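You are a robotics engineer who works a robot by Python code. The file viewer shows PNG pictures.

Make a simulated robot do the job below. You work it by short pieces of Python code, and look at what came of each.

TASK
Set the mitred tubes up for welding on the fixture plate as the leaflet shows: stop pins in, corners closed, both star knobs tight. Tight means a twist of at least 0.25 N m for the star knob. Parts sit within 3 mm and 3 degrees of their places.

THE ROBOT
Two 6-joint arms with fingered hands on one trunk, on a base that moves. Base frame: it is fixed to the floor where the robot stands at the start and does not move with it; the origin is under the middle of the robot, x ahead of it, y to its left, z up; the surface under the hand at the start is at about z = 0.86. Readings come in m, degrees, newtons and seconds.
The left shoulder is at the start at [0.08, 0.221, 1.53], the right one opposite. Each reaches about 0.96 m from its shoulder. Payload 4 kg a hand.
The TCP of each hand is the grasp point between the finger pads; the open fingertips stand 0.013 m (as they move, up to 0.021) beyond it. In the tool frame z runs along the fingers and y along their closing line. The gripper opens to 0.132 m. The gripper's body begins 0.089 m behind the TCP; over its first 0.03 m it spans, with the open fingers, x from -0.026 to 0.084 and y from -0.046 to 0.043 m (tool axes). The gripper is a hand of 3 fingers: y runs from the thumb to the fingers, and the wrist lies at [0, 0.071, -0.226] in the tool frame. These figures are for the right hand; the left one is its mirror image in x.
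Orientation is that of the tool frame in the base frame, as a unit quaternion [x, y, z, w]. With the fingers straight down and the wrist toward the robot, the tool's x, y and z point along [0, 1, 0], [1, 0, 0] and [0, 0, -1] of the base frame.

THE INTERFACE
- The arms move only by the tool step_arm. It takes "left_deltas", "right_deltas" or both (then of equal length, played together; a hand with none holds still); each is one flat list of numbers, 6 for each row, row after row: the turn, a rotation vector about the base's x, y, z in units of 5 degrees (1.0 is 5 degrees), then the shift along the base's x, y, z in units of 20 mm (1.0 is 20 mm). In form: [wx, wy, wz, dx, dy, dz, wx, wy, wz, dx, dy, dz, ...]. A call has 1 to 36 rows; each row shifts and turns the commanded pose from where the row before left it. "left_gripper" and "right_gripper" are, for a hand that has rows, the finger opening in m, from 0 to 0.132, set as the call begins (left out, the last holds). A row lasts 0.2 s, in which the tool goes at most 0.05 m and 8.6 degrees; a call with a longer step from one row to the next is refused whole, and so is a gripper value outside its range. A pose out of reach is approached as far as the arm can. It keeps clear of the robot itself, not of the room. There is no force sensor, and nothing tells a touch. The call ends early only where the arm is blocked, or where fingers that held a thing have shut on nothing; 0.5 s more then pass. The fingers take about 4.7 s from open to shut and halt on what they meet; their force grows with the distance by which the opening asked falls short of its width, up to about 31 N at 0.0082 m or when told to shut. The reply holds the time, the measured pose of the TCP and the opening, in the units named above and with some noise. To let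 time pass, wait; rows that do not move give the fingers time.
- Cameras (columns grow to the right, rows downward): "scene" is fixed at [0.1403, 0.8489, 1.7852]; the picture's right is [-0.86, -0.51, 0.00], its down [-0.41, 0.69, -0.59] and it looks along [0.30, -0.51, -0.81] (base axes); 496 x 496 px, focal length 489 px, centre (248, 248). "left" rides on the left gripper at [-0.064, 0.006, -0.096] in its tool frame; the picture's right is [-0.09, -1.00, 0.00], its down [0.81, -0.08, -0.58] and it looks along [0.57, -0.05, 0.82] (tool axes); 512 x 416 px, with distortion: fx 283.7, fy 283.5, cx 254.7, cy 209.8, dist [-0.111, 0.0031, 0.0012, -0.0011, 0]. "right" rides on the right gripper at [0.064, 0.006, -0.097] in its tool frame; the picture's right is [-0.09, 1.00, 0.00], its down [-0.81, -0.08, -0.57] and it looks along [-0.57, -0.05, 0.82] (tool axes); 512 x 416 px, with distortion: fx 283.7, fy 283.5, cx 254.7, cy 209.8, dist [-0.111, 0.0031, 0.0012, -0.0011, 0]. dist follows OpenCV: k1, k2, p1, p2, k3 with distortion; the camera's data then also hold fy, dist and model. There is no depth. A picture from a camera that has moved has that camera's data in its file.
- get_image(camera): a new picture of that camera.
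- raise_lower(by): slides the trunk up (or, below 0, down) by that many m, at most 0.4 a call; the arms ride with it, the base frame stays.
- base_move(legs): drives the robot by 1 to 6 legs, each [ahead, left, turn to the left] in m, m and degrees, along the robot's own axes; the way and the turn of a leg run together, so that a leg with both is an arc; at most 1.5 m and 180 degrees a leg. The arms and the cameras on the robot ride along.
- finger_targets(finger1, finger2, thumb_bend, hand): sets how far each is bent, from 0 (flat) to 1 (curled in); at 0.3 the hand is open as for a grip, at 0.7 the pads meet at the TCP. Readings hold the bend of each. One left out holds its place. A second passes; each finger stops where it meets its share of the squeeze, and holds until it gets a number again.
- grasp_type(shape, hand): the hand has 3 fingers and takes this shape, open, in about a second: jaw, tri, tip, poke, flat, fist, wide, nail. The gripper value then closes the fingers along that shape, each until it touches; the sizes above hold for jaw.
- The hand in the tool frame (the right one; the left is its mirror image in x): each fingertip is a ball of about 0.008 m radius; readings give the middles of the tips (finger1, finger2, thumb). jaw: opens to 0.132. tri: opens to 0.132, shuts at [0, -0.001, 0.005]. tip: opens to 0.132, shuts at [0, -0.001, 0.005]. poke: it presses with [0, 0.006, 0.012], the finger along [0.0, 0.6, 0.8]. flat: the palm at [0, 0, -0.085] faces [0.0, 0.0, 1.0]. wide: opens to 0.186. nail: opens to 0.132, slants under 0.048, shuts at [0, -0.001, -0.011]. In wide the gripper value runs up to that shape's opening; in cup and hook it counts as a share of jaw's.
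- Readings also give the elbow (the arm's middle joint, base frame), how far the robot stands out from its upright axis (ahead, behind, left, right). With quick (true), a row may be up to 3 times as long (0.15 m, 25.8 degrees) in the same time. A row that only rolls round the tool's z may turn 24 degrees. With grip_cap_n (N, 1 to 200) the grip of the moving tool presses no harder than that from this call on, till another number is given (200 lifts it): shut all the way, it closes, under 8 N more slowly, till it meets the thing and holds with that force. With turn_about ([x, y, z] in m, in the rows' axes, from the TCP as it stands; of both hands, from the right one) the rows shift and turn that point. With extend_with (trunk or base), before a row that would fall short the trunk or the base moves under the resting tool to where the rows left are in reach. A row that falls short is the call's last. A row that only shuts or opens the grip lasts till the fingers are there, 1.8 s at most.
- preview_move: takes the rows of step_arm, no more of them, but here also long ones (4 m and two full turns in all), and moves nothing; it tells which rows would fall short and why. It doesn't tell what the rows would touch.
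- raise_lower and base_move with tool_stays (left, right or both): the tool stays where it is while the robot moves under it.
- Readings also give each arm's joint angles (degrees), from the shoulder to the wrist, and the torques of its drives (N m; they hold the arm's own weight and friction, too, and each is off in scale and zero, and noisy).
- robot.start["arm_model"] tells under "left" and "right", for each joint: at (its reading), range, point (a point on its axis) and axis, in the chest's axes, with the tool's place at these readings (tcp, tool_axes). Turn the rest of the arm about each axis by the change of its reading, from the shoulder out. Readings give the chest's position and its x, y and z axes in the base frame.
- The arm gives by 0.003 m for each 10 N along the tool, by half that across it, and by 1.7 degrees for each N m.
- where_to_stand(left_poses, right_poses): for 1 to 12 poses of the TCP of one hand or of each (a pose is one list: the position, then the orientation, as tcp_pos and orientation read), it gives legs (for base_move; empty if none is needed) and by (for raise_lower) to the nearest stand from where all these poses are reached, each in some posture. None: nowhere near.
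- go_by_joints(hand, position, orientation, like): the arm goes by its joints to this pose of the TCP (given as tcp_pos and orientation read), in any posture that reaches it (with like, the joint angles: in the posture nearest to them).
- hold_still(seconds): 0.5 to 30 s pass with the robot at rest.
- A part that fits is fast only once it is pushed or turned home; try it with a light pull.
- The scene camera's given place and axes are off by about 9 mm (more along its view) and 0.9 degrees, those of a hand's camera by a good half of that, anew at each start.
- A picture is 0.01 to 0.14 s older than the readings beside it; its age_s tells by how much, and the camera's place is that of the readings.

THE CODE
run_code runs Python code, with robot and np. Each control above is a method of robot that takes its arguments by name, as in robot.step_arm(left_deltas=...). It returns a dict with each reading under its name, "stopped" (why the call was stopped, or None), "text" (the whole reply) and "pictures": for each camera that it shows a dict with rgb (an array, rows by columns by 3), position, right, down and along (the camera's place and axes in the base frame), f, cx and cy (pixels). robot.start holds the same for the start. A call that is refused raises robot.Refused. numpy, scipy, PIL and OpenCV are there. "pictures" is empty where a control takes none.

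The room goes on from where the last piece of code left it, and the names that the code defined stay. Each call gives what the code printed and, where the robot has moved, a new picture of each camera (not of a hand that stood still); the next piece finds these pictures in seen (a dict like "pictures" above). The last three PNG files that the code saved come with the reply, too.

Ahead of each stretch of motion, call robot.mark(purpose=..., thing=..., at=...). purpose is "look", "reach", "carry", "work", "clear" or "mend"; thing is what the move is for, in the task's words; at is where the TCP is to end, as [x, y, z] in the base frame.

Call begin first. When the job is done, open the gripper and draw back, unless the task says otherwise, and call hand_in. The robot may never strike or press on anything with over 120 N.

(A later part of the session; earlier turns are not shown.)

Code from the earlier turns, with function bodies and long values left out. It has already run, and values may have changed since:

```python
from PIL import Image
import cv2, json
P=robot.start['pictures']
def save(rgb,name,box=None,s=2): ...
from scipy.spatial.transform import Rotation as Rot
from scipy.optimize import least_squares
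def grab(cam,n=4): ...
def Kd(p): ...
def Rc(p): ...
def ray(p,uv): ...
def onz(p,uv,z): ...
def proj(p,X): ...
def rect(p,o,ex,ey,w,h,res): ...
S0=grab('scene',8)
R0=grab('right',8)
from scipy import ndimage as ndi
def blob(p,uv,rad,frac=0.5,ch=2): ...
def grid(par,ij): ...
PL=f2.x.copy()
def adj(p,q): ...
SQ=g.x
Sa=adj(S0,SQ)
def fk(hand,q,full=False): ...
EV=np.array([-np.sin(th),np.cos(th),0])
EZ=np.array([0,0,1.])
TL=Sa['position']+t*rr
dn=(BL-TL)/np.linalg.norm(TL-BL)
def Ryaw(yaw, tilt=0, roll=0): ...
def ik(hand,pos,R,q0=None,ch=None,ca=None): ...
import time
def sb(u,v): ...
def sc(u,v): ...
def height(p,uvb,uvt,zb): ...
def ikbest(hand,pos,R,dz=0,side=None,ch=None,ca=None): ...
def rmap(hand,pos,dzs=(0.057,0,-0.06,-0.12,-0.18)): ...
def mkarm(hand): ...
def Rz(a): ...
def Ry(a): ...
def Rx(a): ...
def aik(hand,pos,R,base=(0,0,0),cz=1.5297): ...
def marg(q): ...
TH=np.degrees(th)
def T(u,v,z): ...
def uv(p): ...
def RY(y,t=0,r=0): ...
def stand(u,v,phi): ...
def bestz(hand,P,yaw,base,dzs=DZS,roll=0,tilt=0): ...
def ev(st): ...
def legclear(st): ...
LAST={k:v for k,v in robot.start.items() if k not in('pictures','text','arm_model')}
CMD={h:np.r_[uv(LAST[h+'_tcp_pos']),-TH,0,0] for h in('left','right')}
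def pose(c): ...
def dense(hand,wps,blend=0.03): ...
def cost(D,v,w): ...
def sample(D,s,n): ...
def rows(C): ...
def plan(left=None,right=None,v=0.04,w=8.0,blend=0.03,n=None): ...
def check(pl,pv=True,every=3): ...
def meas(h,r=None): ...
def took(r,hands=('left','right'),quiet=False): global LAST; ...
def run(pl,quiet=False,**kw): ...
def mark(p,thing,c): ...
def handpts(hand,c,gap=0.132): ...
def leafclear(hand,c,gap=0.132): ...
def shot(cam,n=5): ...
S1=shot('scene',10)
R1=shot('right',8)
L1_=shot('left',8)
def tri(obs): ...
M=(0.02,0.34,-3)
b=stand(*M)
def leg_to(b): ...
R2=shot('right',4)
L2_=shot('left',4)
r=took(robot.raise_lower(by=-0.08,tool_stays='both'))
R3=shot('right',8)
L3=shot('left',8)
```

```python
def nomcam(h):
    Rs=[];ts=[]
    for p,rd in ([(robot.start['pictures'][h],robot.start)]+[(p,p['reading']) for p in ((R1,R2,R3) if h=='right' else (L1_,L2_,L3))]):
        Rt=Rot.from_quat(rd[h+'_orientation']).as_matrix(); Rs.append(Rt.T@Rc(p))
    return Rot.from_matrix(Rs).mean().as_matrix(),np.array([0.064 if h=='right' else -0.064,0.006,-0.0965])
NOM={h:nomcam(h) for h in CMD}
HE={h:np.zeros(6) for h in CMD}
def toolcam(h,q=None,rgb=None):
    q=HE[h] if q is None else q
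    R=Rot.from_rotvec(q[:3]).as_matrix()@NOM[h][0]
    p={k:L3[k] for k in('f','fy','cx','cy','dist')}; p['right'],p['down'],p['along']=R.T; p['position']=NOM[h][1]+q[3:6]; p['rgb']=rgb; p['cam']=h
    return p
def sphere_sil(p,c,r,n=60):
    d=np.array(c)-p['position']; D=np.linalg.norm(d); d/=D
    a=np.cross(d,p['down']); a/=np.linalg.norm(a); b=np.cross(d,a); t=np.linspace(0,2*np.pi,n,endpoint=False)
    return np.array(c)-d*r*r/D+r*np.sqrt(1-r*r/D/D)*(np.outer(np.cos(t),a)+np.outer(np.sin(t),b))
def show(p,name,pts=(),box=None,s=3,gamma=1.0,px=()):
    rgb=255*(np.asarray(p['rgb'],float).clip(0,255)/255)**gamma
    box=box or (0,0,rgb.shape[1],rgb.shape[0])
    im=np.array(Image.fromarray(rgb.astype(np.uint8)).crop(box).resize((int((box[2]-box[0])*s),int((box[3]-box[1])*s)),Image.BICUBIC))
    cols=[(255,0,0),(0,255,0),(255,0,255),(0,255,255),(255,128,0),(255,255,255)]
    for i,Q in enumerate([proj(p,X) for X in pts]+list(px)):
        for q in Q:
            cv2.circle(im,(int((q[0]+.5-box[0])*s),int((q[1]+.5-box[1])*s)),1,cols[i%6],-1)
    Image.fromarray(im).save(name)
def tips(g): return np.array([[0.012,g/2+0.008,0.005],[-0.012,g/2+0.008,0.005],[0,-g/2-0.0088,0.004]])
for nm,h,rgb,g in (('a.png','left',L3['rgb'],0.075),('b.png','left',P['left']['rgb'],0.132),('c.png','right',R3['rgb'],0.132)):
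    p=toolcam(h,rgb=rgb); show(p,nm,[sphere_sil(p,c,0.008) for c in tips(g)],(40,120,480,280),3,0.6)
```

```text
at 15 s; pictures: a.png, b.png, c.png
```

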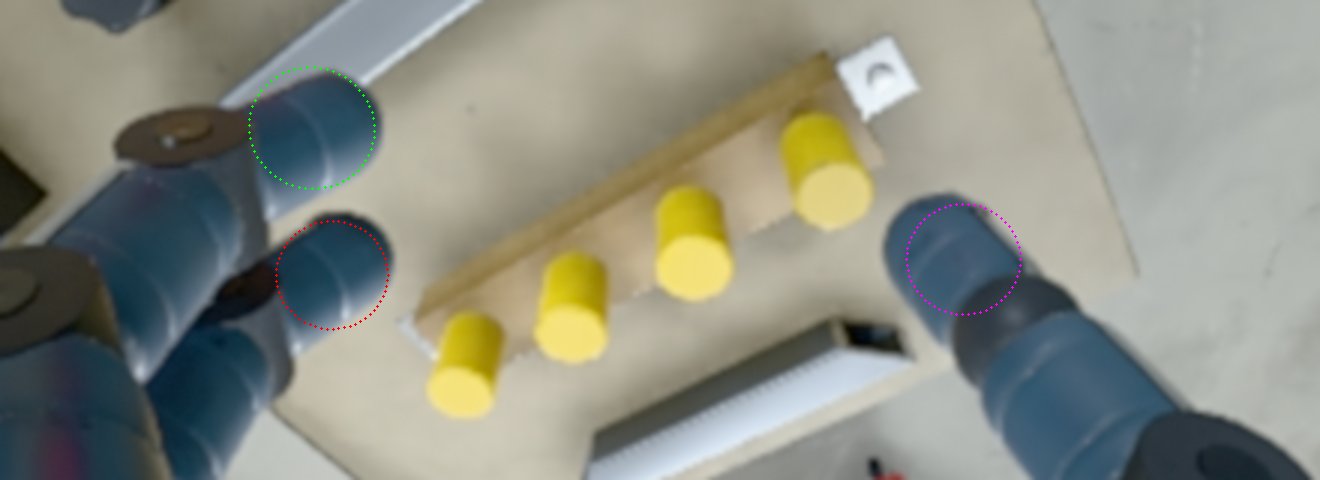

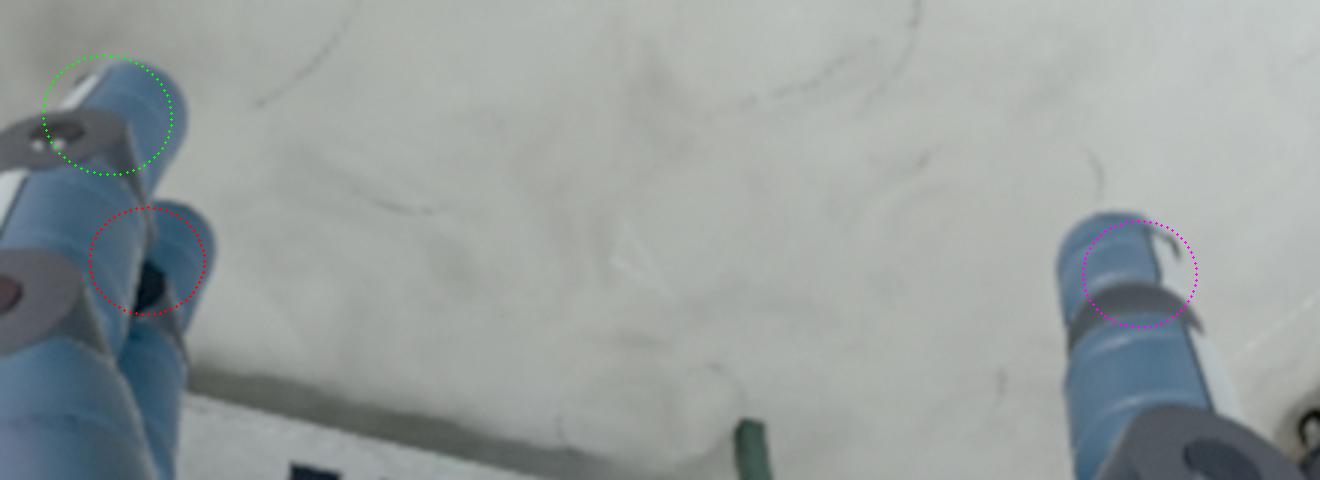

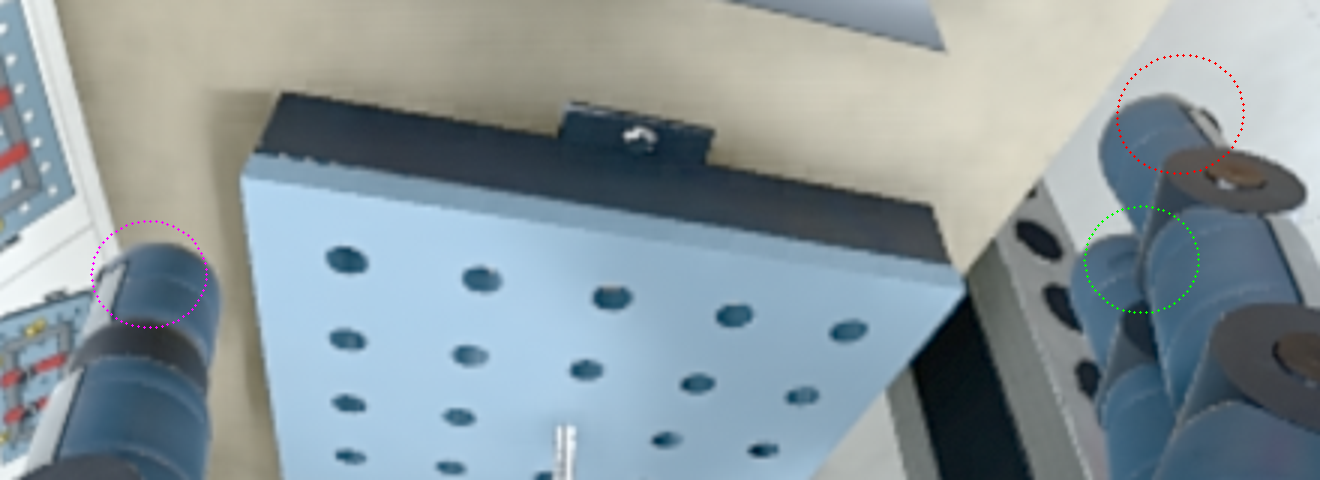

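```python
def samp(img,Q):
    return np.stack([ndi.map_coordinates(img[...,c],[Q[...,1],Q[...,0]],order=1,mode='nearest') for c in range(img.shape[2])],-1)
def normals(Q,closed=True):
    t=(np.roll(Q,-1,0)-np.roll(Q,1,0)) if closed else np.gradient(Q,axis=0)
    n=np.c_[t[:,1],-t[:,0]]; n/=np.linalg.norm(n,axis=1)[:,None]+1e-12
    if closed and ((Q-Q.mean(0))*n).sum()<0: n=-n
    return n
def edges(img,Q,N,rng=4,sign=0,sig=0.7):
    img=np.asarray(img,float); img=img[...,None] if img.ndim==2 else img
    ts=np.arange(-rng-2,rng+2.01,0.1); prof=samp(img,Q[:,None]+ts[None,:,None]*N[:,None])
    g=ndi.gaussian_filter1d(prof,sig*10,axis=1,order=1)*10
    m=np.linalg.norm(g,axis=2) if sign==0 else sign*g[...,0]
    m[:,np.abs(ts)>rng]=0; k=m.argmax(1); st=m[np.arange(len(Q)),k]; st[np.abs(ts[k])>rng-0.15]=0
    st[(Q[:,0]<3)|(Q[:,1]<3)|(Q[:,0]>img.shape[1]-4)|(Q[:,1]>img.shape[0]-4)]=0
    return Q+ts[k,None]*N,st
TIPOBS=[]
def tipobs(h,rgb,g,offs,arcs):
    p=toolcam(h,np.zeros(6),rgb); E_=[]
    for i,c in enumerate(tips(g)):
        Q=proj(p,sphere_sil(p,c,0.008))+offs[i]; N=normals(Q); a=np.degrees(np.arctan2(-N[:,1],N[:,0]))
        k=((a-arcs[i][0])%360)<(arcs[i][1]-arcs[i][0])
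        E,st=edges(rgb,Q[k],N[k],3.5); E=E[st>5]; TIPOBS.append((h,g,i,E)); E_.append(E)
    return p,E_
p,E=tipobs('left',L3['rgb'],0.075,[(1.5,-2),(2,1),(-7,-3)],[(-40,110),(-40,90),(70,200)]); show(p,'a.png',(),(40,120,480,280),3,0.6,E)
p,E=tipobs('left',P['left']['rgb'],0.132,[(3,-2),(5,2),(-8,-3)],[(-15,85),(-15,100),(80,180)]); show(p,'b.png',(),(40,120,480,280),3,0.6,E)
p,E=tipobs('right',R0['rgb'],0.132,[(-6,13),(-4,10),(4,7)],[(85,200),(100,200),(-10,100)]); show(p,'c.png',(),(40,120,480,280),3,0.6,E)
def tipres(he,nu):
    out=[]
    for h,g,i,E in TIPOBS:
        p=toolcam(h,he[h]); c=tips(g)[i].copy(); c[0]*=1+nu[0]/0.012; c[1]+=np.sign(c[1])*nu[1]; c[2]+=nu[2]
        d=ray(p,E); d/=np.linalg.norm(d,axis=1)[:,None]
        out.append((np.linalg.norm(np.cross(d,c-p['position']),axis=1)-0.008-nu[3])/0.0003/np.sqrt(len(E)/3))
    return np.concatenate(out)
PRI=np.array([0.005]*3+[0.003]*3)
s=least_squares(lambda x:np.r_[tipres({'left':x[:6],'right':x[6:12]},x[12:]),x[:6]/PRI,x[6:12]/PRI,x[12:]/0.001],np.zeros(16),x_scale=0.001)
print(s.x*1000,np.std(s.fun))
def circle(c,r,n=24,R=np.eye(3)):
    t=np.linspace(0,2*np.pi,n,endpoint=False); return np.array(c)+r*(np.outer(np.cos(t),R[:,0])+np.outer(np.sin(t),R[:,1]))
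ALLH=[(i,j) for i in range(5) for j in range(7) if (i,j) not in((2,2),(2,4))]
```

```text
[-0.5412 -0.1765  3.5181 -1.382  -1.4798 -3.9957  2.8802  1.876  -4.2642  4.5379  0.6013  0.0624 -0.6764 -1.024   0.437  -0.0451] 0.2828246969517727
at 15 s; pictures: a.png, b.png, c.png
```

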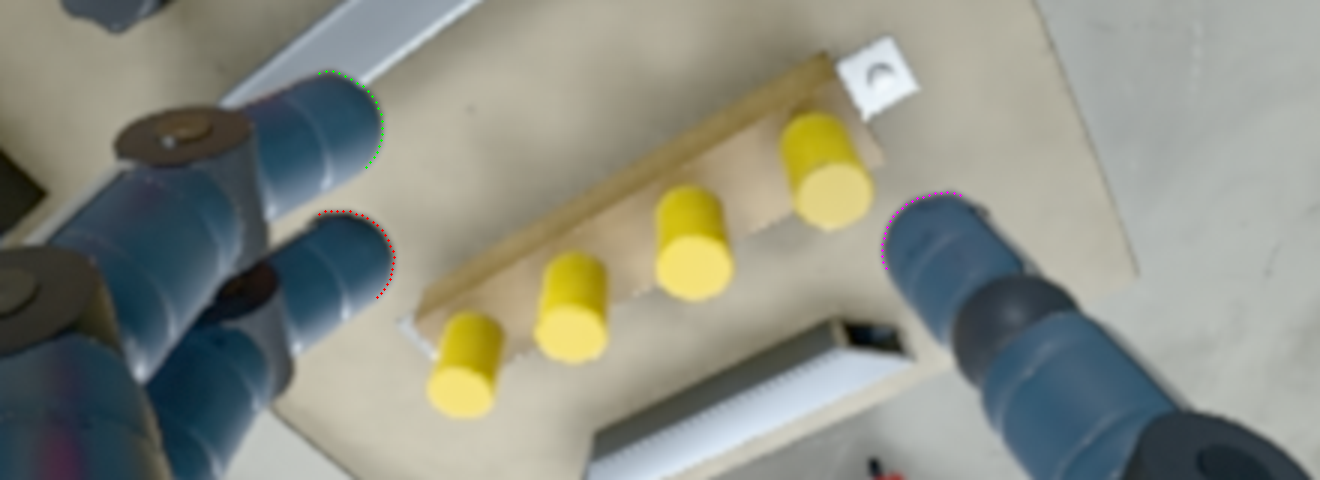

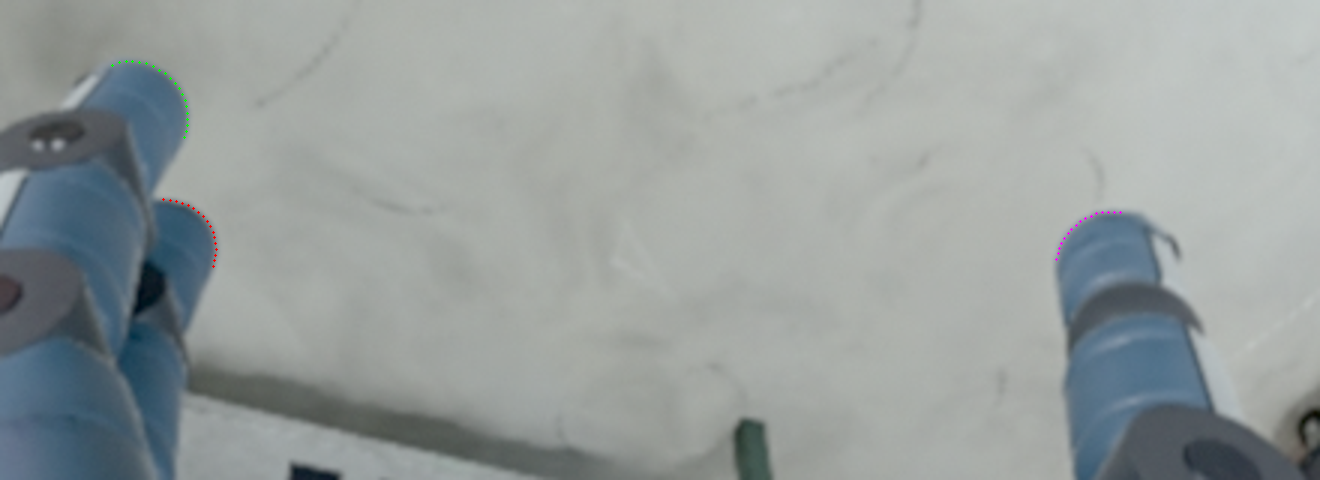

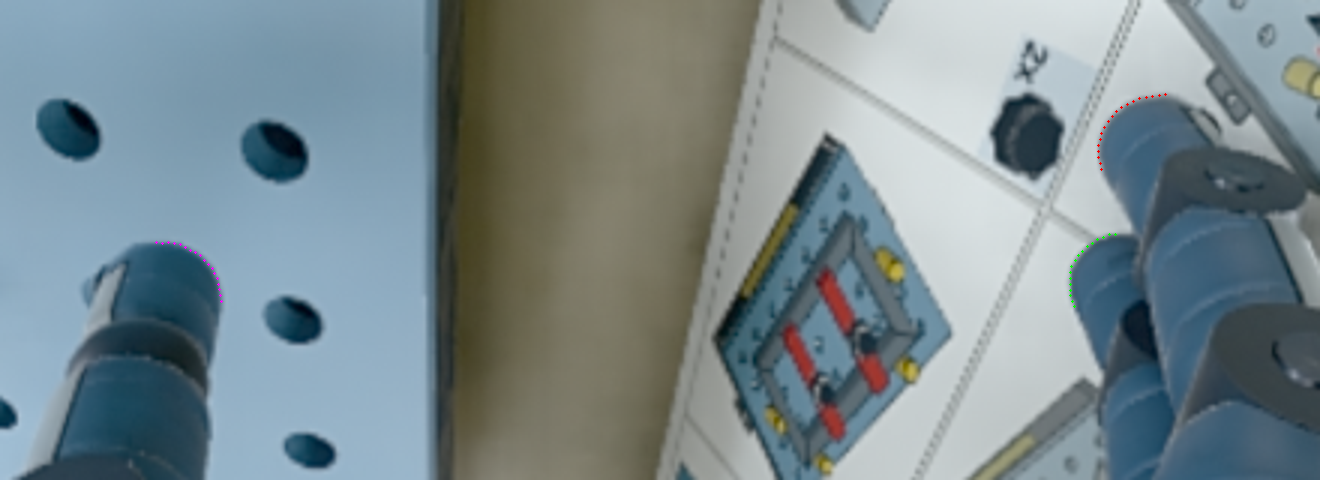

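```python
HE['left']=s.x[:6].copy(); HE['right']=s.x[6:12].copy(); NU=s.x[12:].copy()
R0['reading']={k:v for k,v in robot.start.items() if k not in('pictures','text','arm_model')}
INT={h:np.zeros(4) for h in('left','right','scene')}
def tcp_of(p):
    if 'tcp' not in p:
        h=p['cam']; rd=p['reading']
        R=Rot.from_matrix([Rot.from_quat(rd[h+'_orientation']).as_matrix(),Rc(p)@NOM[h][0].T]).mean().as_matrix()
        p['tcp']=((np.array(rd[h+'_tcp_pos'])+p['position']-R@NOM[h][1])/2,R)
    return p['tcp']
def cam(p,he=None,d=None,it=None):
    h=p['cam']; it=INT[h] if it is None else it
    if h=='scene': o=adj(p,SQ if he is None else he)
    else:
        t,R=tcp_of(p); d=p.get('d',np.zeros(6)) if d is None else d; he=HE[h] if he is None else he
        t=t+d[3:]; R=Rot.from_rotvec(d[:3]).as_matrix()@R
        o=dict(p); Rw=R@Rot.from_rotvec(he[:3]).as_matrix()@NOM[h][0]
        o['right'],o['down'],o['along']=Rw.T; o['position']=t+R@(NOM[h][1]+he[3:]); o['T']=(t,R)
    o['fy']=p.get('fy',p['f'])*(1+it[0]); o['f']=p['f']*(1+it[0]); o['cx']=p['cx']+it[1]*300; o['cy']=p['cy']+it[2]*300
    o['dist']=np.array(p.get('dist',np.zeros(5)),float)+np.r_[it[3],0,0,0,0]
    return o
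def holes(p,rng=3,c=None,minn=0.75,only=None):
    c=c or cam(p); out={}; img=np.asarray(p['rgb'],float)
    for k in (only or ALLH):
        X=grid(PL,[k])[0]; Q=proj(c,circle(X,0.008,32))
        if Q.min()<3 or Q[:,0].max()>img.shape[1]-4 or Q[:,1].max()>img.shape[0]-4: continue
        N=normals(Q); sz=np.linalg.norm(Q-Q.mean(0),axis=1).min()
        if sz<1.8: continue
        best=None
        for dx in np.arange(-rng,rng+.1,1):
            for dy in np.arange(-rng,rng+.1,1):
                sco=np.median(samp(img[...,2:],Q+[dx,dy]+N*1.5)-samp(img[...,2:],Q+[dx,dy]-N*1.5))
                if best is None or sco>best[0]: best=(sco,np.array([dx,dy],float))
        if best[0]<25: continue
        o=best[1]; ok=False
        for it in range(3):
            E,st=edges(img[...,2],Q+o,N,1.8,1); oc=samp(img,E+N*2.5)
            g=(st>8)&(oc[:,2]>oc[:,0]*1.2)&(oc[:,2]>0.75*np.percentile(oc[:,2],75))
            if g.mean()<minn: ok=False; break
            A=np.c_[N[g],np.ones(g.sum())]; bb=((E-Q-o)*N).sum(1)[g]; x=np.linalg.lstsq(A,bb,rcond=None)[0]; o=o+x[:2]
            ok=np.std(A@x-bb)<0.45 and abs(x[2])<1
        if ok: out[k]=proj(c,X)[0]+o
    return out
def pnp(p,H):
    c=cam(p); s=least_squares(lambda q:np.r_[(proj(adj(c,q),grid(PL,list(H)))-np.array(list(H.values()))).ravel()/0.25,q[:3]/0.01,q[3:]/0.005],np.zeros(6),loss='soft_l1',x_scale=.001)
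    return adj(c,s.x),s.x,np.std(s.fun[:-6])*0.25
def findholes(p,rng=6):
    H=holes(p,rng)
    if len(H)>=3:
        c,q,e=pnp(p,H); H=holes(p,1,c); c,q,e=pnp(p,H)
        H={k:v for k,v in H.items() if np.linalg.norm(proj(c,grid(PL,[k]))[0]-v)<1.0}
        print(p['cam'],len(H),'holes; pnp corr mrad/mm',np.round(q*1000,1),'rms',round(e,2))
    p['holes']=H; return H
for p in (R0,R1,R2,R3,S0): findholes(p,6 if p is not S0 else 2)
show(R3,'a.png',(),(100,180,380,340),4,1,[np.array(list(R3['holes'].values()))])
def yellow(rgb): rgb=np.asarray(rgb,float); return (rgb[...,0]+rgb[...,1])/2-rgb[...,2]
def pintop(p,X0,rng=4,r=0.014):
    c=cam(p); Q=proj(c,circle(X0,r,40)); N=normals(Q); o=np.zeros(2); img=np.asarray(p['rgb'],float)
    for it in range(4):
        E,st=edges(img,Q+o,N,rng if it==0 else 2); g=st>5
        A=np.c_[N[g],np.ones(g.sum())]; bb=((E-Q-o)*N).sum(1)[g]; x=least_squares(lambda x:A@x-bb,np.zeros(3),loss='soft_l1',f_scale=.3).x; o+=x[:2]
    return proj(c,X0)[0]+o,x[2]/np.linalg.norm(Q-Q.mean(0),axis=1).mean()*r+r
pl3=[(160+u/6-.4,120+v/6-.4) for u,v in[(945,392),(669,537),(422,668),(201,786)]]
ps0=[(90+u/12-.45,170+v/12-.45) for u,v in[(216,552),(427,413),(627,279),(821,150)]]
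LM={}
for i in range(4):
    X,e=tri([(cam(L3),pl3[i]),(cam(S0),ps0[i])]); print(X,e); LM['pin%d'%i]=T(*X)
    for p,q in((L1_,pl3[i]),(L2_,pl3[i]),(L3,pl3[i]),(S0,ps0[i])):
        a,rr=pintop(p,onz(cam(p),[q],0.93)[0],2.5); p.setdefault('lm',{})['pin%d'%i]=a; print('   ',p['cam'],a,round(rr,4))
```

```text
right 8 holes; pnp corr mrad/mm [ 5.3 -8.2 -8.4  0.8 -6.3  1.8] rms 0.06
right 22 holes; pnp corr mrad/mm [-5.6  8.3 -4.7 -1.  -6.6  1.4] rms 0.12
right 23 holes; pnp corr mrad/mm [-4.2  8.3 -5.6 -2.1 -6.   1.4] rms 0.1
right 23 holes; pnp corr mrad/mm [-3.   8.2 -6.2 -2.1 -6.   0.9] rms 0.11
scene 33 holes; pnp corr mrad/mm [ 0.6  0.   0.2 -0.3 -0.4  0.6] rms 0.05
[0.6641 0.5731 0.9495] [0.6, 0.6]
    left [317.1565 184.8792] 0.013
    left [318.1923 184.5254] 0.0132
    left [316.155  183.5576] 0.0131
    scene [107.3682 215.4146] 0.012
[0.6629 0.528  0.9507] [3.2, 3.2]
    left [271.6738 209.6241] 0.0131
    left [256.4695 197.0062] 0.0142
    left [271.1318 209.1717] 0.0122
    scene [124.8435 203.9286] 0.0124
[0.6871 0.4664 0.9173] [4.3, 4.3]
    left [230.0829 231.0081] 0.013
    left [230.6946 231.5846] 0.0127
    left [229.8427 230.336 ] 0.0128
    scene [141.6341 192.669 ] 0.0123
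[0.6929 0.4113 0.9095] [3.8, 3.8]
    left [192.6898 250.3151] 0.0126
    left [192.1287 250.1679] 0.0138
    left [193.8534 250.6223] 0.0123
    scene [157.9231 182.022 ] 0.0122
at 15 s; pictures: a.png
```

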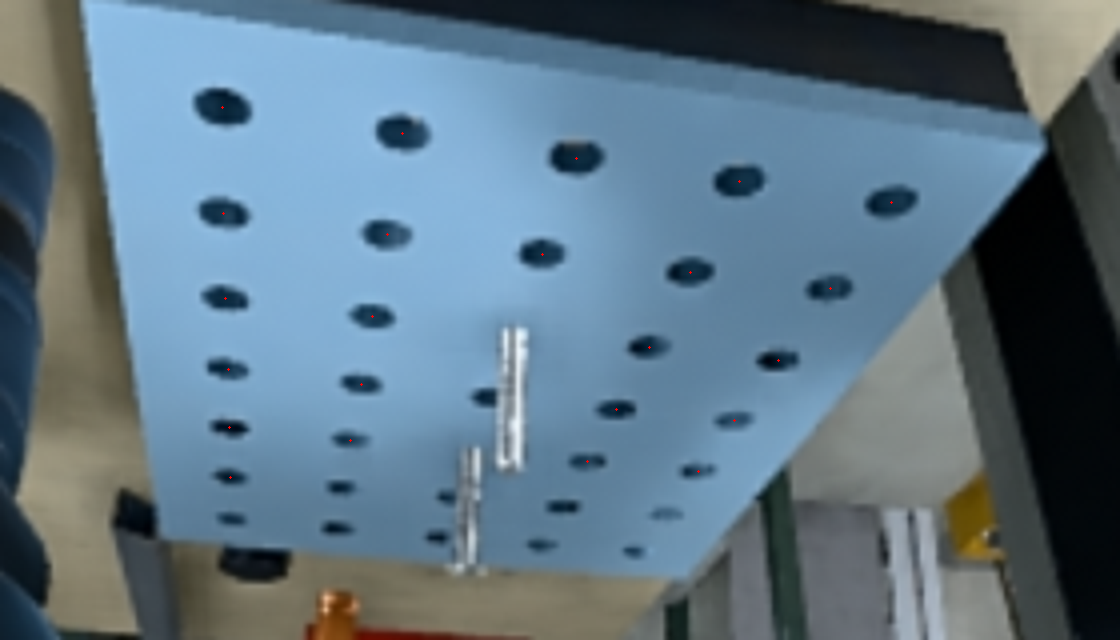

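```python
for i in range(4):
    for p,q in((L1_,pl3[i]),(L2_,pl3[i]),(L3,pl3[i]),(S0,ps0[i])):
        a,rr=pintop(p,onz(cam(p),[q],0.925)[0],2.5,0.0125); p['lm']['pin%d'%i]=a; print(i,p['cam'],a,round(rr,4))
    LM['pin%d'%i]=onz(cam(L3),[pl3[i]],0.925)[0]
SHOTS=[R0,R1,R2,R3,L1_,L2_,L3,S0]
def BA(verbose=True):
    global PL,SQ,NU
    names=list(LM); hs=[p for p in SHOTS if p['cam']!='scene']
    x0=np.r_[HE['left'],HE['right'],SQ,NU,PL,INT['left'],INT['right'],INT['scene'],np.ravel([LM[k] for k in names]),np.ravel([p.get('d',np.zeros(6)) for p in hs])]
    n0=38+3*len(names)
    def un(x):
        return {'left':x[:6],'right':x[6:12],'scene':x[12:18]},x[18:22],x[22:26],{'left':x[26:30],'right':x[30:34],'scene':x[34:38]},dict(zip(names,x[38:n0].reshape(-1,3))),x[n0:].reshape(-1,6)
    def res(x):
        he,nu,pl_,it,lm,D=un(x); o=[]; j=0
        for p in SHOTS:
            d=None
            if p['cam']!='scene': d=D[j]; j+=1
            c=cam(p,he[p['cam']],d,it[p['cam']])
            if p.get('holes'): o.append((proj(c,grid(pl_,list(p['holes'])))-np.array(list(p['holes'].values()))).ravel()/0.15)
            if p.get('lm'): o.append((proj(c,[lm[k] for k in p['lm']])-np.array(list(p['lm'].values()))).ravel()/0.35)
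        Pn=np.array([lm['pin%d'%i] for i in range(4)])
        o+=[tipres(he,nu),he['left']/PRI,he['right']/PRI,he['scene']/PRI/2,nu/0.001,x[26:38]/0.002,(D/np.array([.0016]*3+[.0006]*3)).ravel(),np.diff(Pn[:,2])/0.0002,(np.linalg.norm(np.diff(Pn,axis=0),axis=1)-0.05)/0.001]
        return np.concatenate(o)
    s=least_squares(res,x0,x_scale=0.001,loss='soft_l1',f_scale=2,max_nfev=12)
    he,NU,PL,it,lm,D=un(s.x); HE['left'],HE['right'],SQ=he['left'],he['right'],he['scene']; INT.update(it); LM.update(lm)
    for p,d in zip(hs,D): p['d']=d
    sd=np.sqrt(np.diag(np.linalg.inv(s.jac.T@s.jac)))
    if verbose:
        print('cost',round(s.cost,1),len(s.fun)); 
        for n_,a,b in(('L',0,6),('R',6,12),('S',12,18),('nu',18,22),('int',26,38)): print(n_,np.round(s.x[a:b]*1000,1),'+-',np.round(sd[a:b]*1000,1))
        print('plate',uv(PL[:3]),np.degrees(PL[3])-TH,'+-',np.round(sd[22:26]*1000,1))
        for i,k in enumerate(names): print(k,uv(LM[k]),np.round(sd[38+3*i:41+3*i]*1000,1))
        print('d rms',np.round(np.sqrt((D**2).mean(0))*1000,2))
t0=time.time(); BA(); print(time.time()-t0)
```

```text
0 left [316.336  187.1791] 0.0114
0 left [316.7493 186.5527] 0.0115
0 left [317.4355 185.5612] 0.0112
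0 scene [107.3746 215.4197] 0.0121
1 left [269.7911 210.6726] 0.0117
1 left [270.9002 210.555 ] 0.0119
1 left [270.8878 209.1802] 0.012
1 scene [124.849  203.9415] 0.0124
2 left [228.5483 232.0885] 0.0116
2 left [229.5427 232.5319] 0.0116
2 left [229.9267 231.3383] 0.0118
2 scene [141.6463 192.6953] 0.0124
3 left [191.4524 250.8452] 0.0117
3 left [193.4981 252.1432] 0.0117
3 left [192.9883 250.818 ] 0.0118
3 scene [157.9479 182.0246] 0.0123
cost 66.4 508
L [-1.1  0.5  3.7 -2.2 -1.5 -5.2] +- [3.4 4.  2.4 0.6 0.6 1.1]
R [-2.6  4.4 -1.2  5.1  0.1 -1.3] +- [1.6 1.9 2.  0.4 0.4 1. ]
S [ 3.7  7.3  8.1 10.3 -5.   6.8] +- [1.5 1.6 1.9 2.4 1.9 2.5]
nu [-0.6 -0.4  0.1  0.1] +- [0.1 0.4 0.9 0.3]
int [-1.1  0.6 -0.2 -0.1  1.4 -2.8  0.5 -0.9 -0.8  0.8 -0.1 -0. ] +- [2.1 1.8 1.8 2.  1.6 1.5 1.7 1.3 1.9 2.  2.  2. ]
plate [0.4136 0.1189 0.9094] 0.3254006135102383 +- [0.5 0.4 1.  1.6]
pin0 [0.6817 0.5705 0.9238] [1.6 0.8 2.4]
pin1 [0.6812 0.5216 0.9238] [1.5 1.1 2.4]
pin2 [0.6816 0.4728 0.9238] [1.4 1.5 2.4]
pin3 [0.6817 0.4238 0.9238] [1.4 1.9 2.4]
d rms [0.75 0.54 0.51 0.42 0.34 0.14]
2.0714216232299805
at 15 s; pictures: none, as the robot has not moved
```

```python
def topose(h,t,R):
    e=Rot.from_matrix(RY(0).T@R).as_euler('ZXY',degrees=True); y=-e[0]; y+=360*round((CMD[h][3]-y)/360)
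    return np.r_[uv(t),y,e[1],e[2]]
def sync(p,gain=1.0):
    h=p['cam']; c=topose(h,*cam(p)['T']); print('sync',h,np.round((c-CMD[h])[:3]*1000,1),np.round((c-CMD[h])[3:],2)); CMD[h]=CMD[h]+gain*(c-CMD[h])
sync(L3); sync(R3)
def at(X,yaw,off=(0,0,0),tilt=0,roll=0):
    # pose whose tool-frame point off lies at table-frame X
    return np.r_[np.array(X)-uv(RY(yaw,tilt,roll)@np.array(off,float)),yaw,tilt,roll]
p0=uv(LM['pin0'])
g=at([p0[0],p0[1],0.909],-160,(0,0.0015,0))
hov=g+[0,0,0.045,0,0,0]
pl=plan(left=[hov+[0,0,0.02,0,0,0],hov],v=0.03); check(pl)
mark('reach','stop pin',g); r=run(pl,left_gripper=0.05)
L4=shot('left',6)
c=cam(L4); show(c,'a.png',[circle(LM['pin%d'%i],0.012) for i in range(4)],(130,100,400,340),4)
```

```text
sync left [-2.  -4.   3.3] [-0.46  0.21 -0.11]
sync right [-2.5 -1.7  0.5] [-0.26  0.    0.01]
left 7 rows; margins [15, 18, 22, 27, 21, 15, 13, 13] end q [   2.   20.    0.   87.  -14.  -70. -159.]
every row is in reach
left fingertips at the last pose, as now bent (base frame): [[0.754, 0.401, 0.947], [0.757, 0.377, 0.947], [0.846, 0.399, 0.949]]
t17.6 left [   0.683     0.5719    0.9525 -159.9273    0.0089   -0.1618] err mm [-0.1  0.9 -1.5] deg [ 0.07  0.01 -0.16] gap 0.049 chest z 1.4532
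at 18 s; pictures: scene, left, a.png
```

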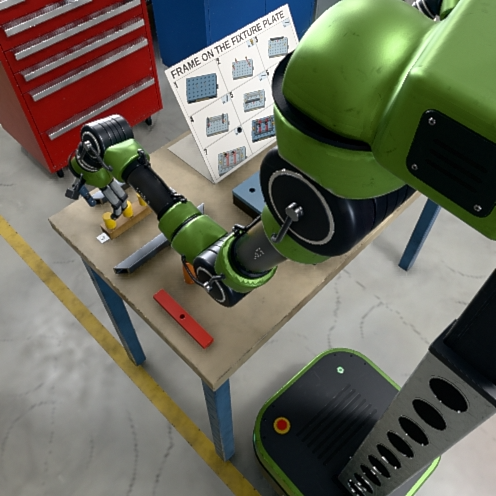

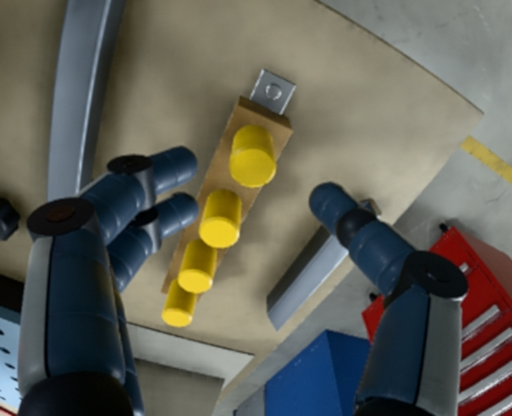

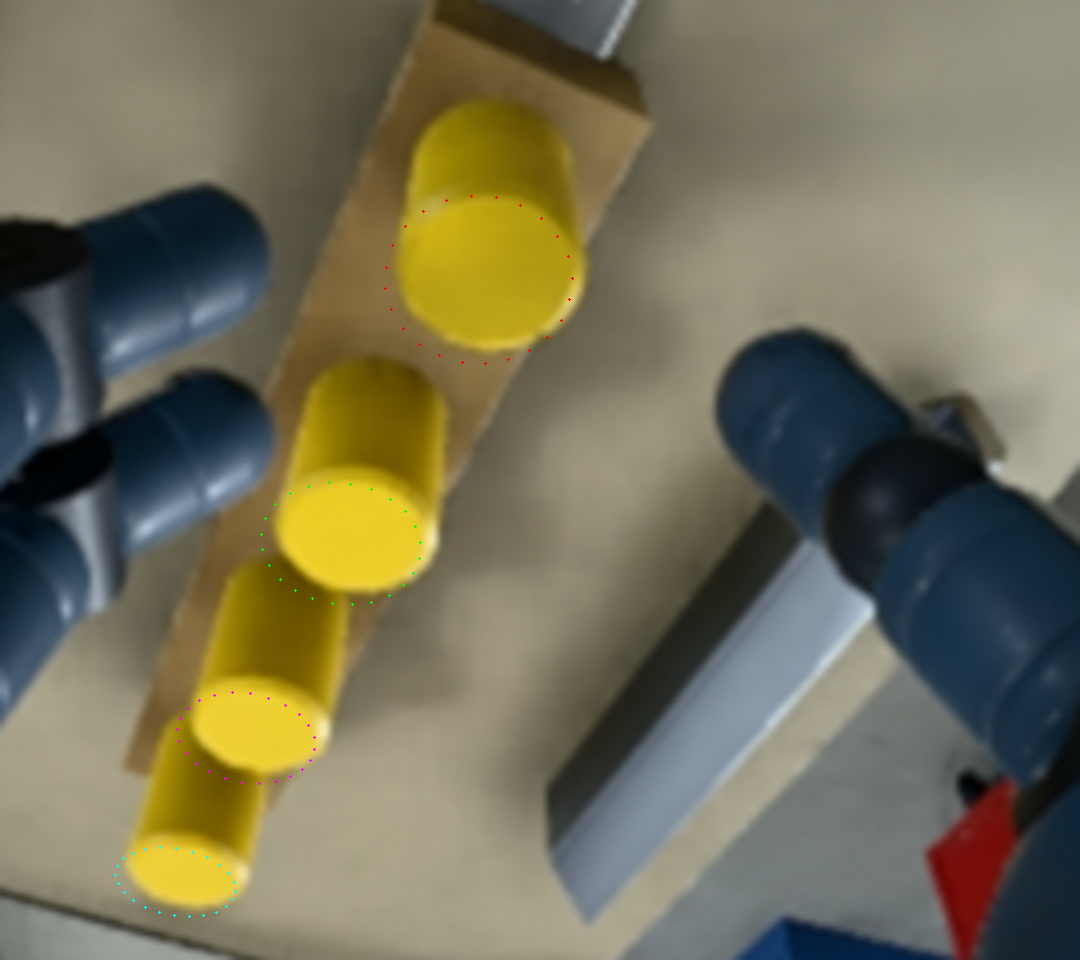

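```python
for i,(u,v) in enumerate([(492,272),(357,530),(260,725),(188,871)]):
    q=(130+u/4-.4,100+v/4-.4); a,rr=pintop(L4,onz(cam(L4),[q],0.922)[0],2,0.0118); L4.setdefault('lm',{})['pin%d'%i]=a; print(q,a,rr)
SHOTS.append(L4); BA()
def cyl_sil(c,top,ax,r,h,n=14):
    # silhouette pieces of a cylinder; top centre, ax pointing from the top to the bottom
    ax=ax/np.linalg.norm(ax); d=c['position']-top; dp=d-ax*(d@ax); D=np.linalg.norm(dp); e1=dp/D; e2=np.cross(ax,e1)
    a=np.arccos(min(r/D,0.999)); rim=lambda t:r*(np.outer(np.cos(t),e1)+np.outer(np.sin(t),e2))
    s_=np.linspace(0.06,0.94,n)[:,None]
    return np.r_[top+rim(np.linspace(a,2*np.pi-a,n)),top+rim([-a])+s_*h*ax,top+h*ax+rim(np.linspace(-a,a,n)),top+rim([a])+(1-s_)*h*ax]
def fitcyl(cs,top,ax=-EZ,r=0.012,h=0.035,free=(0,1,2,3,4),pri=(.01,.01,.01,.1,.1,.002,.01),rng=4,name=None):
    ax=np.array(ax,float); a1=np.cross(ax,[1,0,0]); a1/=np.linalg.norm(a1); a0=np.cross(a1,ax)
    def mod(x):
        y=np.zeros(7); y[list(free)]=x; return top+y[:3],ax+a0*y[3]+a1*y[4],r+y[5],h+y[6]
    x=np.zeros(len(free))
    for it in range(4):
        ob=[]
        for c in cs:
            Q=proj(c,cyl_sil(c,*mod(x))); N=normals(Q); Y=yellow(c['rgb'])
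            E,st=edges(Y,Q,N,rng if it<2 else 2,-1); oc=samp(np.asarray(c['rgb'],float),E+N*3)
            g=(st>8)
            if 'mask' in c: g&=samp(c['mask'][...,None].astype(float),E+N*2)[:,0]<0.1
            ob.append((E,N,g))
        def res(x): return np.r_[np.concatenate([((proj(c,cyl_sil(c,*mod(x)))-E)*N).sum(1)[g]/0.3 for c,(E,N,g) in zip(cs,ob)]),x/np.array(pri)[list(free)]]
        s=least_squares(res,x,loss='cauchy' if it>1 else 'soft_l1',x_scale=0.001); x=s.x
    t,a,r_,h_=mod(x); sd=np.sqrt(np.diag(np.linalg.inv(s.jac.T@s.jac)))
    return dict(top=t,ax=a/np.linalg.norm(a),r=r_,h=h_,rms=np.median(np.abs(s.fun))*.3,sd=np.round(sd*1000,2),E=[E[g] for E,N,g in ob])
for i in range(2):
    F=fitcyl([cam(L4),cam(L3)],LM['pin%d'%i],free=(0,1,2,5,6)); print(uv(F['top']),{k:F[k] for k in('r','h','rms','sd')})
    if i==0: F0=F
c=cam(L4); show(c,'a.png',[cyl_sil(c,F0['top'],F0['ax'],F0['r'],F0['h'])],(200,110,310,210),8,px=F0['E'][:1])
```

```text
(252.6, 167.6) [252.365  166.5855] 0.012225952336462998
(218.85, 232.1) [218.8591 232.4628] 0.012216207534048257
(194.6, 280.85) [194.4423 280.9922] 0.012212702674505194
(176.6, 317.35) [176.2709 317.4309] 0.012222780114752634
cost 60.5 522
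L [-2.  -2.6  3.5 -1.8 -1.6 -5. ] +- [3.  3.6 2.3 0.6 0.5 1.1]
R [-4.5  5.3 -4.9  5.1 -0.5 -1.1] +- [1.5 1.9 2.  0.4 0.4 1. ]
S [ 3.8  6.4 12.5  4.8 -5.6  7.3] +- [1.5 1.6 1.8 2.3 1.9 2.4]
nu [-0.6 -0.4  0.4  0.2] +- [0.1 0.4 0.9 0.3]
int [-0.3 -0.1  0.4  0.1  0.7 -2.1  0.3 -0.7 -0.   0.3 -0.  -0.1] +- [2.  1.7 1.8 2.  1.5 1.4 1.7 1.3 1.9 2.  2.  2. ]
plate [0.4127 0.1186 0.9092] 0.5480118758033434 +- [0.4 0.4 1.  1.6]
pin0 [0.6842 0.5704 0.918 ] [0.7 0.6 1.5]
pin1 [0.6841 0.5205 0.9179] [0.7 0.7 1.5]
pin2 [0.6843 0.4707 0.9179] [0.7 0.8 1.5]
pin3 [0.6844 0.4209 0.9179] [0.7 1.  1.5]
d rms [0.71 0.36 0.43 0.33 0.46 0.16]
[0.6838 0.5707 0.9186] {'r': np.float64(0.012338618033103078), 'h': np.float64(0.03250812832173401), 'rms': np.float64(0.1992288764165377), 'sd': array([0.04, 0.1 , 0.26, 0.04, 0.47])}
[0.6842 0.5206 0.918 ] {'r': np.float64(0.012368876668105974), 'h': np.float64(0.03240504146444996), 'rms': np.float64(0.26653904849158855), 'sd': array([0.06, 0.14, 0.25, 0.06, 0.42])}
at 18 s; pictures: a.png
```

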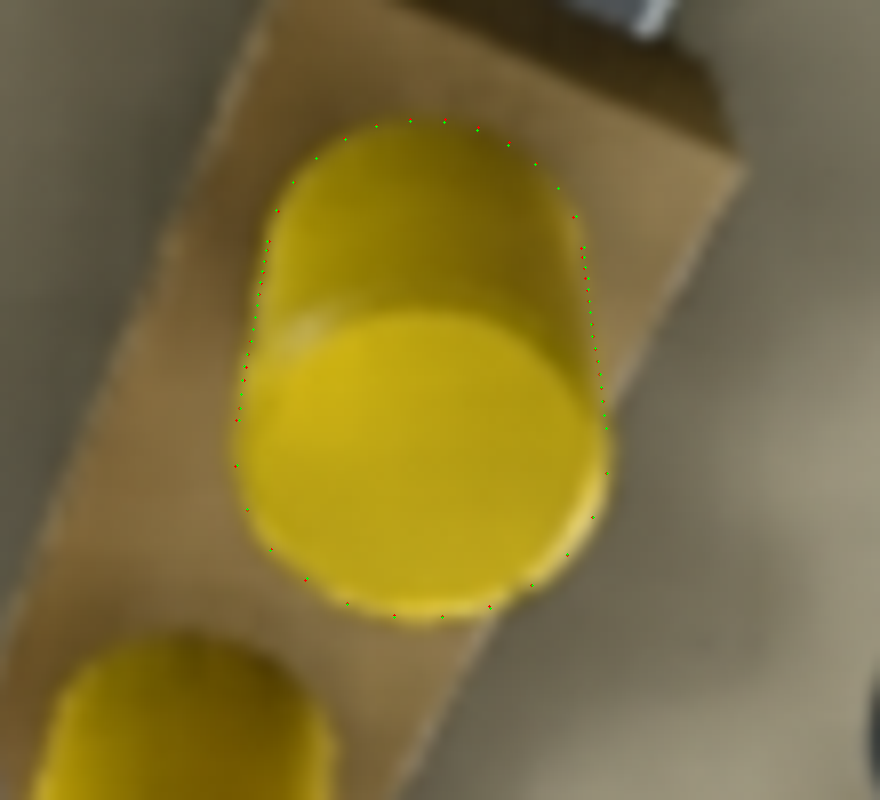

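```python
sync(L4)
p0=uv(LM['pin0'])
g=at([p0[0],p0[1],0.908],-160,(0,0.0015,0))
pl=plan(left=[g+[0,0,0.025,0,0,0],g],v=0.015); r=run(pl)
L5=shot('left',5)
def grip(h,val,cap=None,n=1,quiet=False):
    kw={h+'_deltas':[0.]*6*n,h+'_gripper':val}
    if cap: kw['grip_cap_n']=cap
    r=took(robot.step_arm(**kw),(h,),quiet)
    if not quiet: print(r[h+'_fingertips'],r[h+'_bend'],r[h+'_joint torques'])
    return r
c=cam(L5); F=fitcyl([c],LM['pin0'],r=0.0123,h=0.0325,free=(0,1,2)); t,R=c['T']; pin_t=R.T@(F['top']-t); print('pin in tool',pin_t,F['rms'],F['sd'],uv(F['top'])); print(LAST['left_joint torques'])
if abs(pin_t[0])<0.002 and abs(pin_t[1]-0.0015)<0.002:
    r=grip('left',0.0,20)
    L6=shot('left',5); show(L6,'a.png',(),(150,110,370,310),4)
```

```text
sync left [ 0.4  0.2 -1.3] [ 0.01  0.   -0.17]
t18.9 left [   0.6863    0.572     0.9085 -160.0125    0.0676    0.247 ] err mm [0.7 1.1 0.5] deg [-0.01  0.07  0.25] gap 0.049 chest z 1.4532
pin in tool [-0.0005  0.0025 -0.0101] 0.1860561026013565 [0.04 0.15 0.22] [0.684  0.5721 0.9189]
[-0.17, 18.78, -1.09, 8.99, -0.12, 0.31, -0.1]
t21.1 left [   0.6856    0.5713    0.9083 -160.0126   -0.0088    0.1617] err mm [-0.1  0.4  0.3] deg [-0.01 -0.01  0.16] gap 0.0162 chest z 1.4531
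[[-0.012, 0.0153, 0.0049], [0.0119, 0.0143, 0.0056], [0.0006, -0.017, 0.003]] [0.66, 0.66, 0.64] [-0.18, 20.32, -1.37, 10.23, -0.22, 0.64, -0.15]
at 21 s; pictures: scene, left, a.png
```

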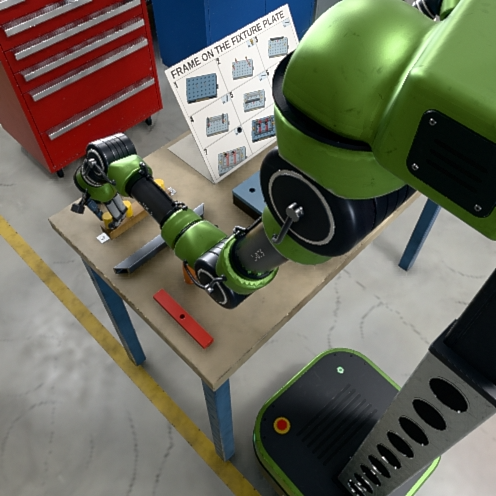

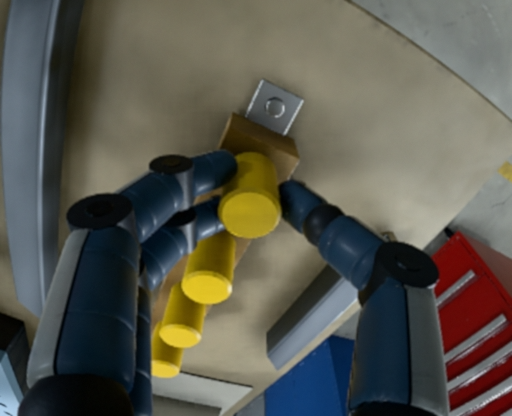

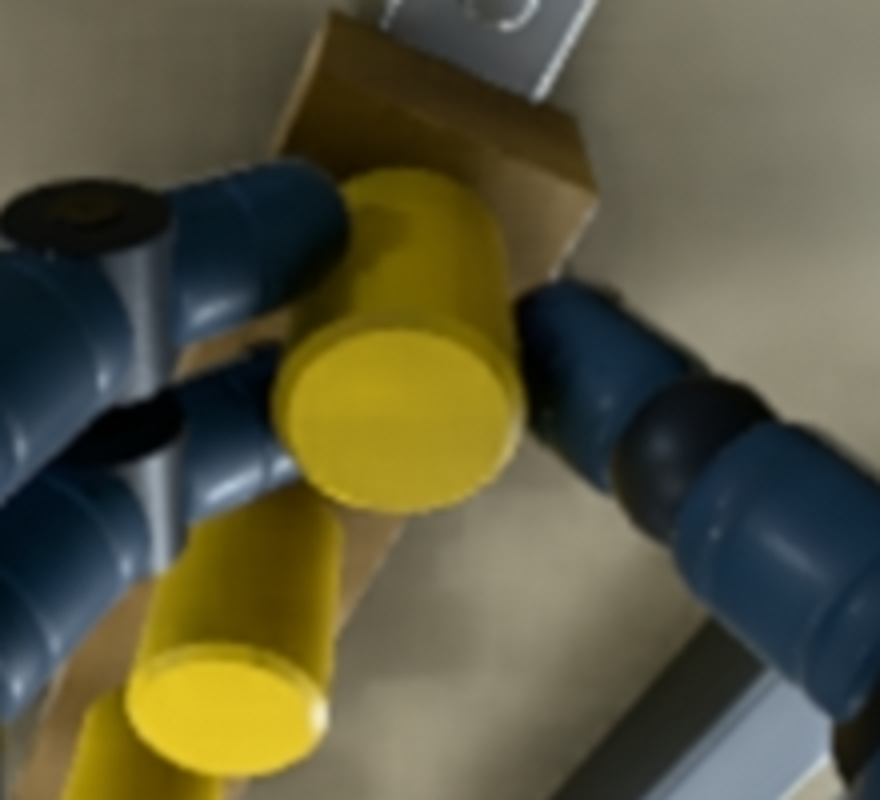

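```python
def hole(k): return uv(grid(PL,[k])[0])
def inhand(p,guess,free=(0,1,2,3,4),r=0.0123,h=0.0325):
    c=cam(p); t,R=c['T']; rgb=np.asarray(p['rgb'],float); c['mask']=(rgb[...,2]>rgb[...,0])&(rgb[...,2]<95)|(rgb.max(2)<30)
    F=fitcyl([c],t+R@guess,R[:,2],r=r,h=h,free=free); F['top_t']=R.T@(F['top']-t); F['ax_t']=R.T@F['ax']
    print('pin top in tool',F['top_t']*1000,'axis',F['ax_t'],'rms',round(F['rms'],2),F['sd']); return F
F=inhand(L6,pin_t)
H=hole((0,5)); print(H)
hv=at([H[0],H[1],0.969],-200,(0,0.002,0))
s0=CMD['left'].copy()
def slow(*zones,vmax=0.042):
    def f(p): return min([vmax]+[v0+max(0,np.linalg.norm(p[:3]-np.array(c[:3]))-rad)*0.5 for c,rad,v0 in zones])
    return f
pl=plan(left=[s0+[0,0,0.075,0,0,0],(0.59,0.32,0.99,-178),hv+[0,0,0.02,0,0,0],hv],v=slow((s0,0.025,0.009),(hv,0.0,0.015)),blend=[0.04,0.15,0.03]); check(pl); print(min(leafclear('left',c,0.05) for c in pl['left']))
mark('carry','stop pin',hv-[0,0,0.037,0,0,0]); r=run(pl)
L7=shot('left',8); R7=shot('right',8)
show(L7,'a.png',(),(130,80,390,310),4); show(R7,'b.png',(),(100,190,260,330),6)
```

```text
pin top in tool [ -0.9231   1.1741 -11.0853] axis [ 0.0058 -0.0122  0.9999] rms 0.1 [ 0.35  1.96  1.82  6.85 43.17]
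[0.5137 0.0195 0.9092]
left 22 rows; margins [15, 15, 15, 14, 14, 13, 13, 13, 14, 15, 17, 18, 20, 22, 23, 25, 26, 27, 26, 23, 20, 18, 17] end q [ -53.   40.    0.   57.  -25.  -65. -139.]
every row is in reach
left fingertips at the last pose, as now bent (base frame): [[0.5, -0.085, 0.964], [0.486, -0.105, 0.964], [0.52, -0.113, 0.966]]
0.06294969272197554
t26.0 left [   0.5155    0.0203    0.9687 -199.9443   -0.101    -0.054 ] err mm [-0.   1.5 -0.3] deg [ 0.06 -0.1  -0.05] gap 0.017 chest z 1.4532
at 26 s; pictures: scene, left, a.png, b.png
```

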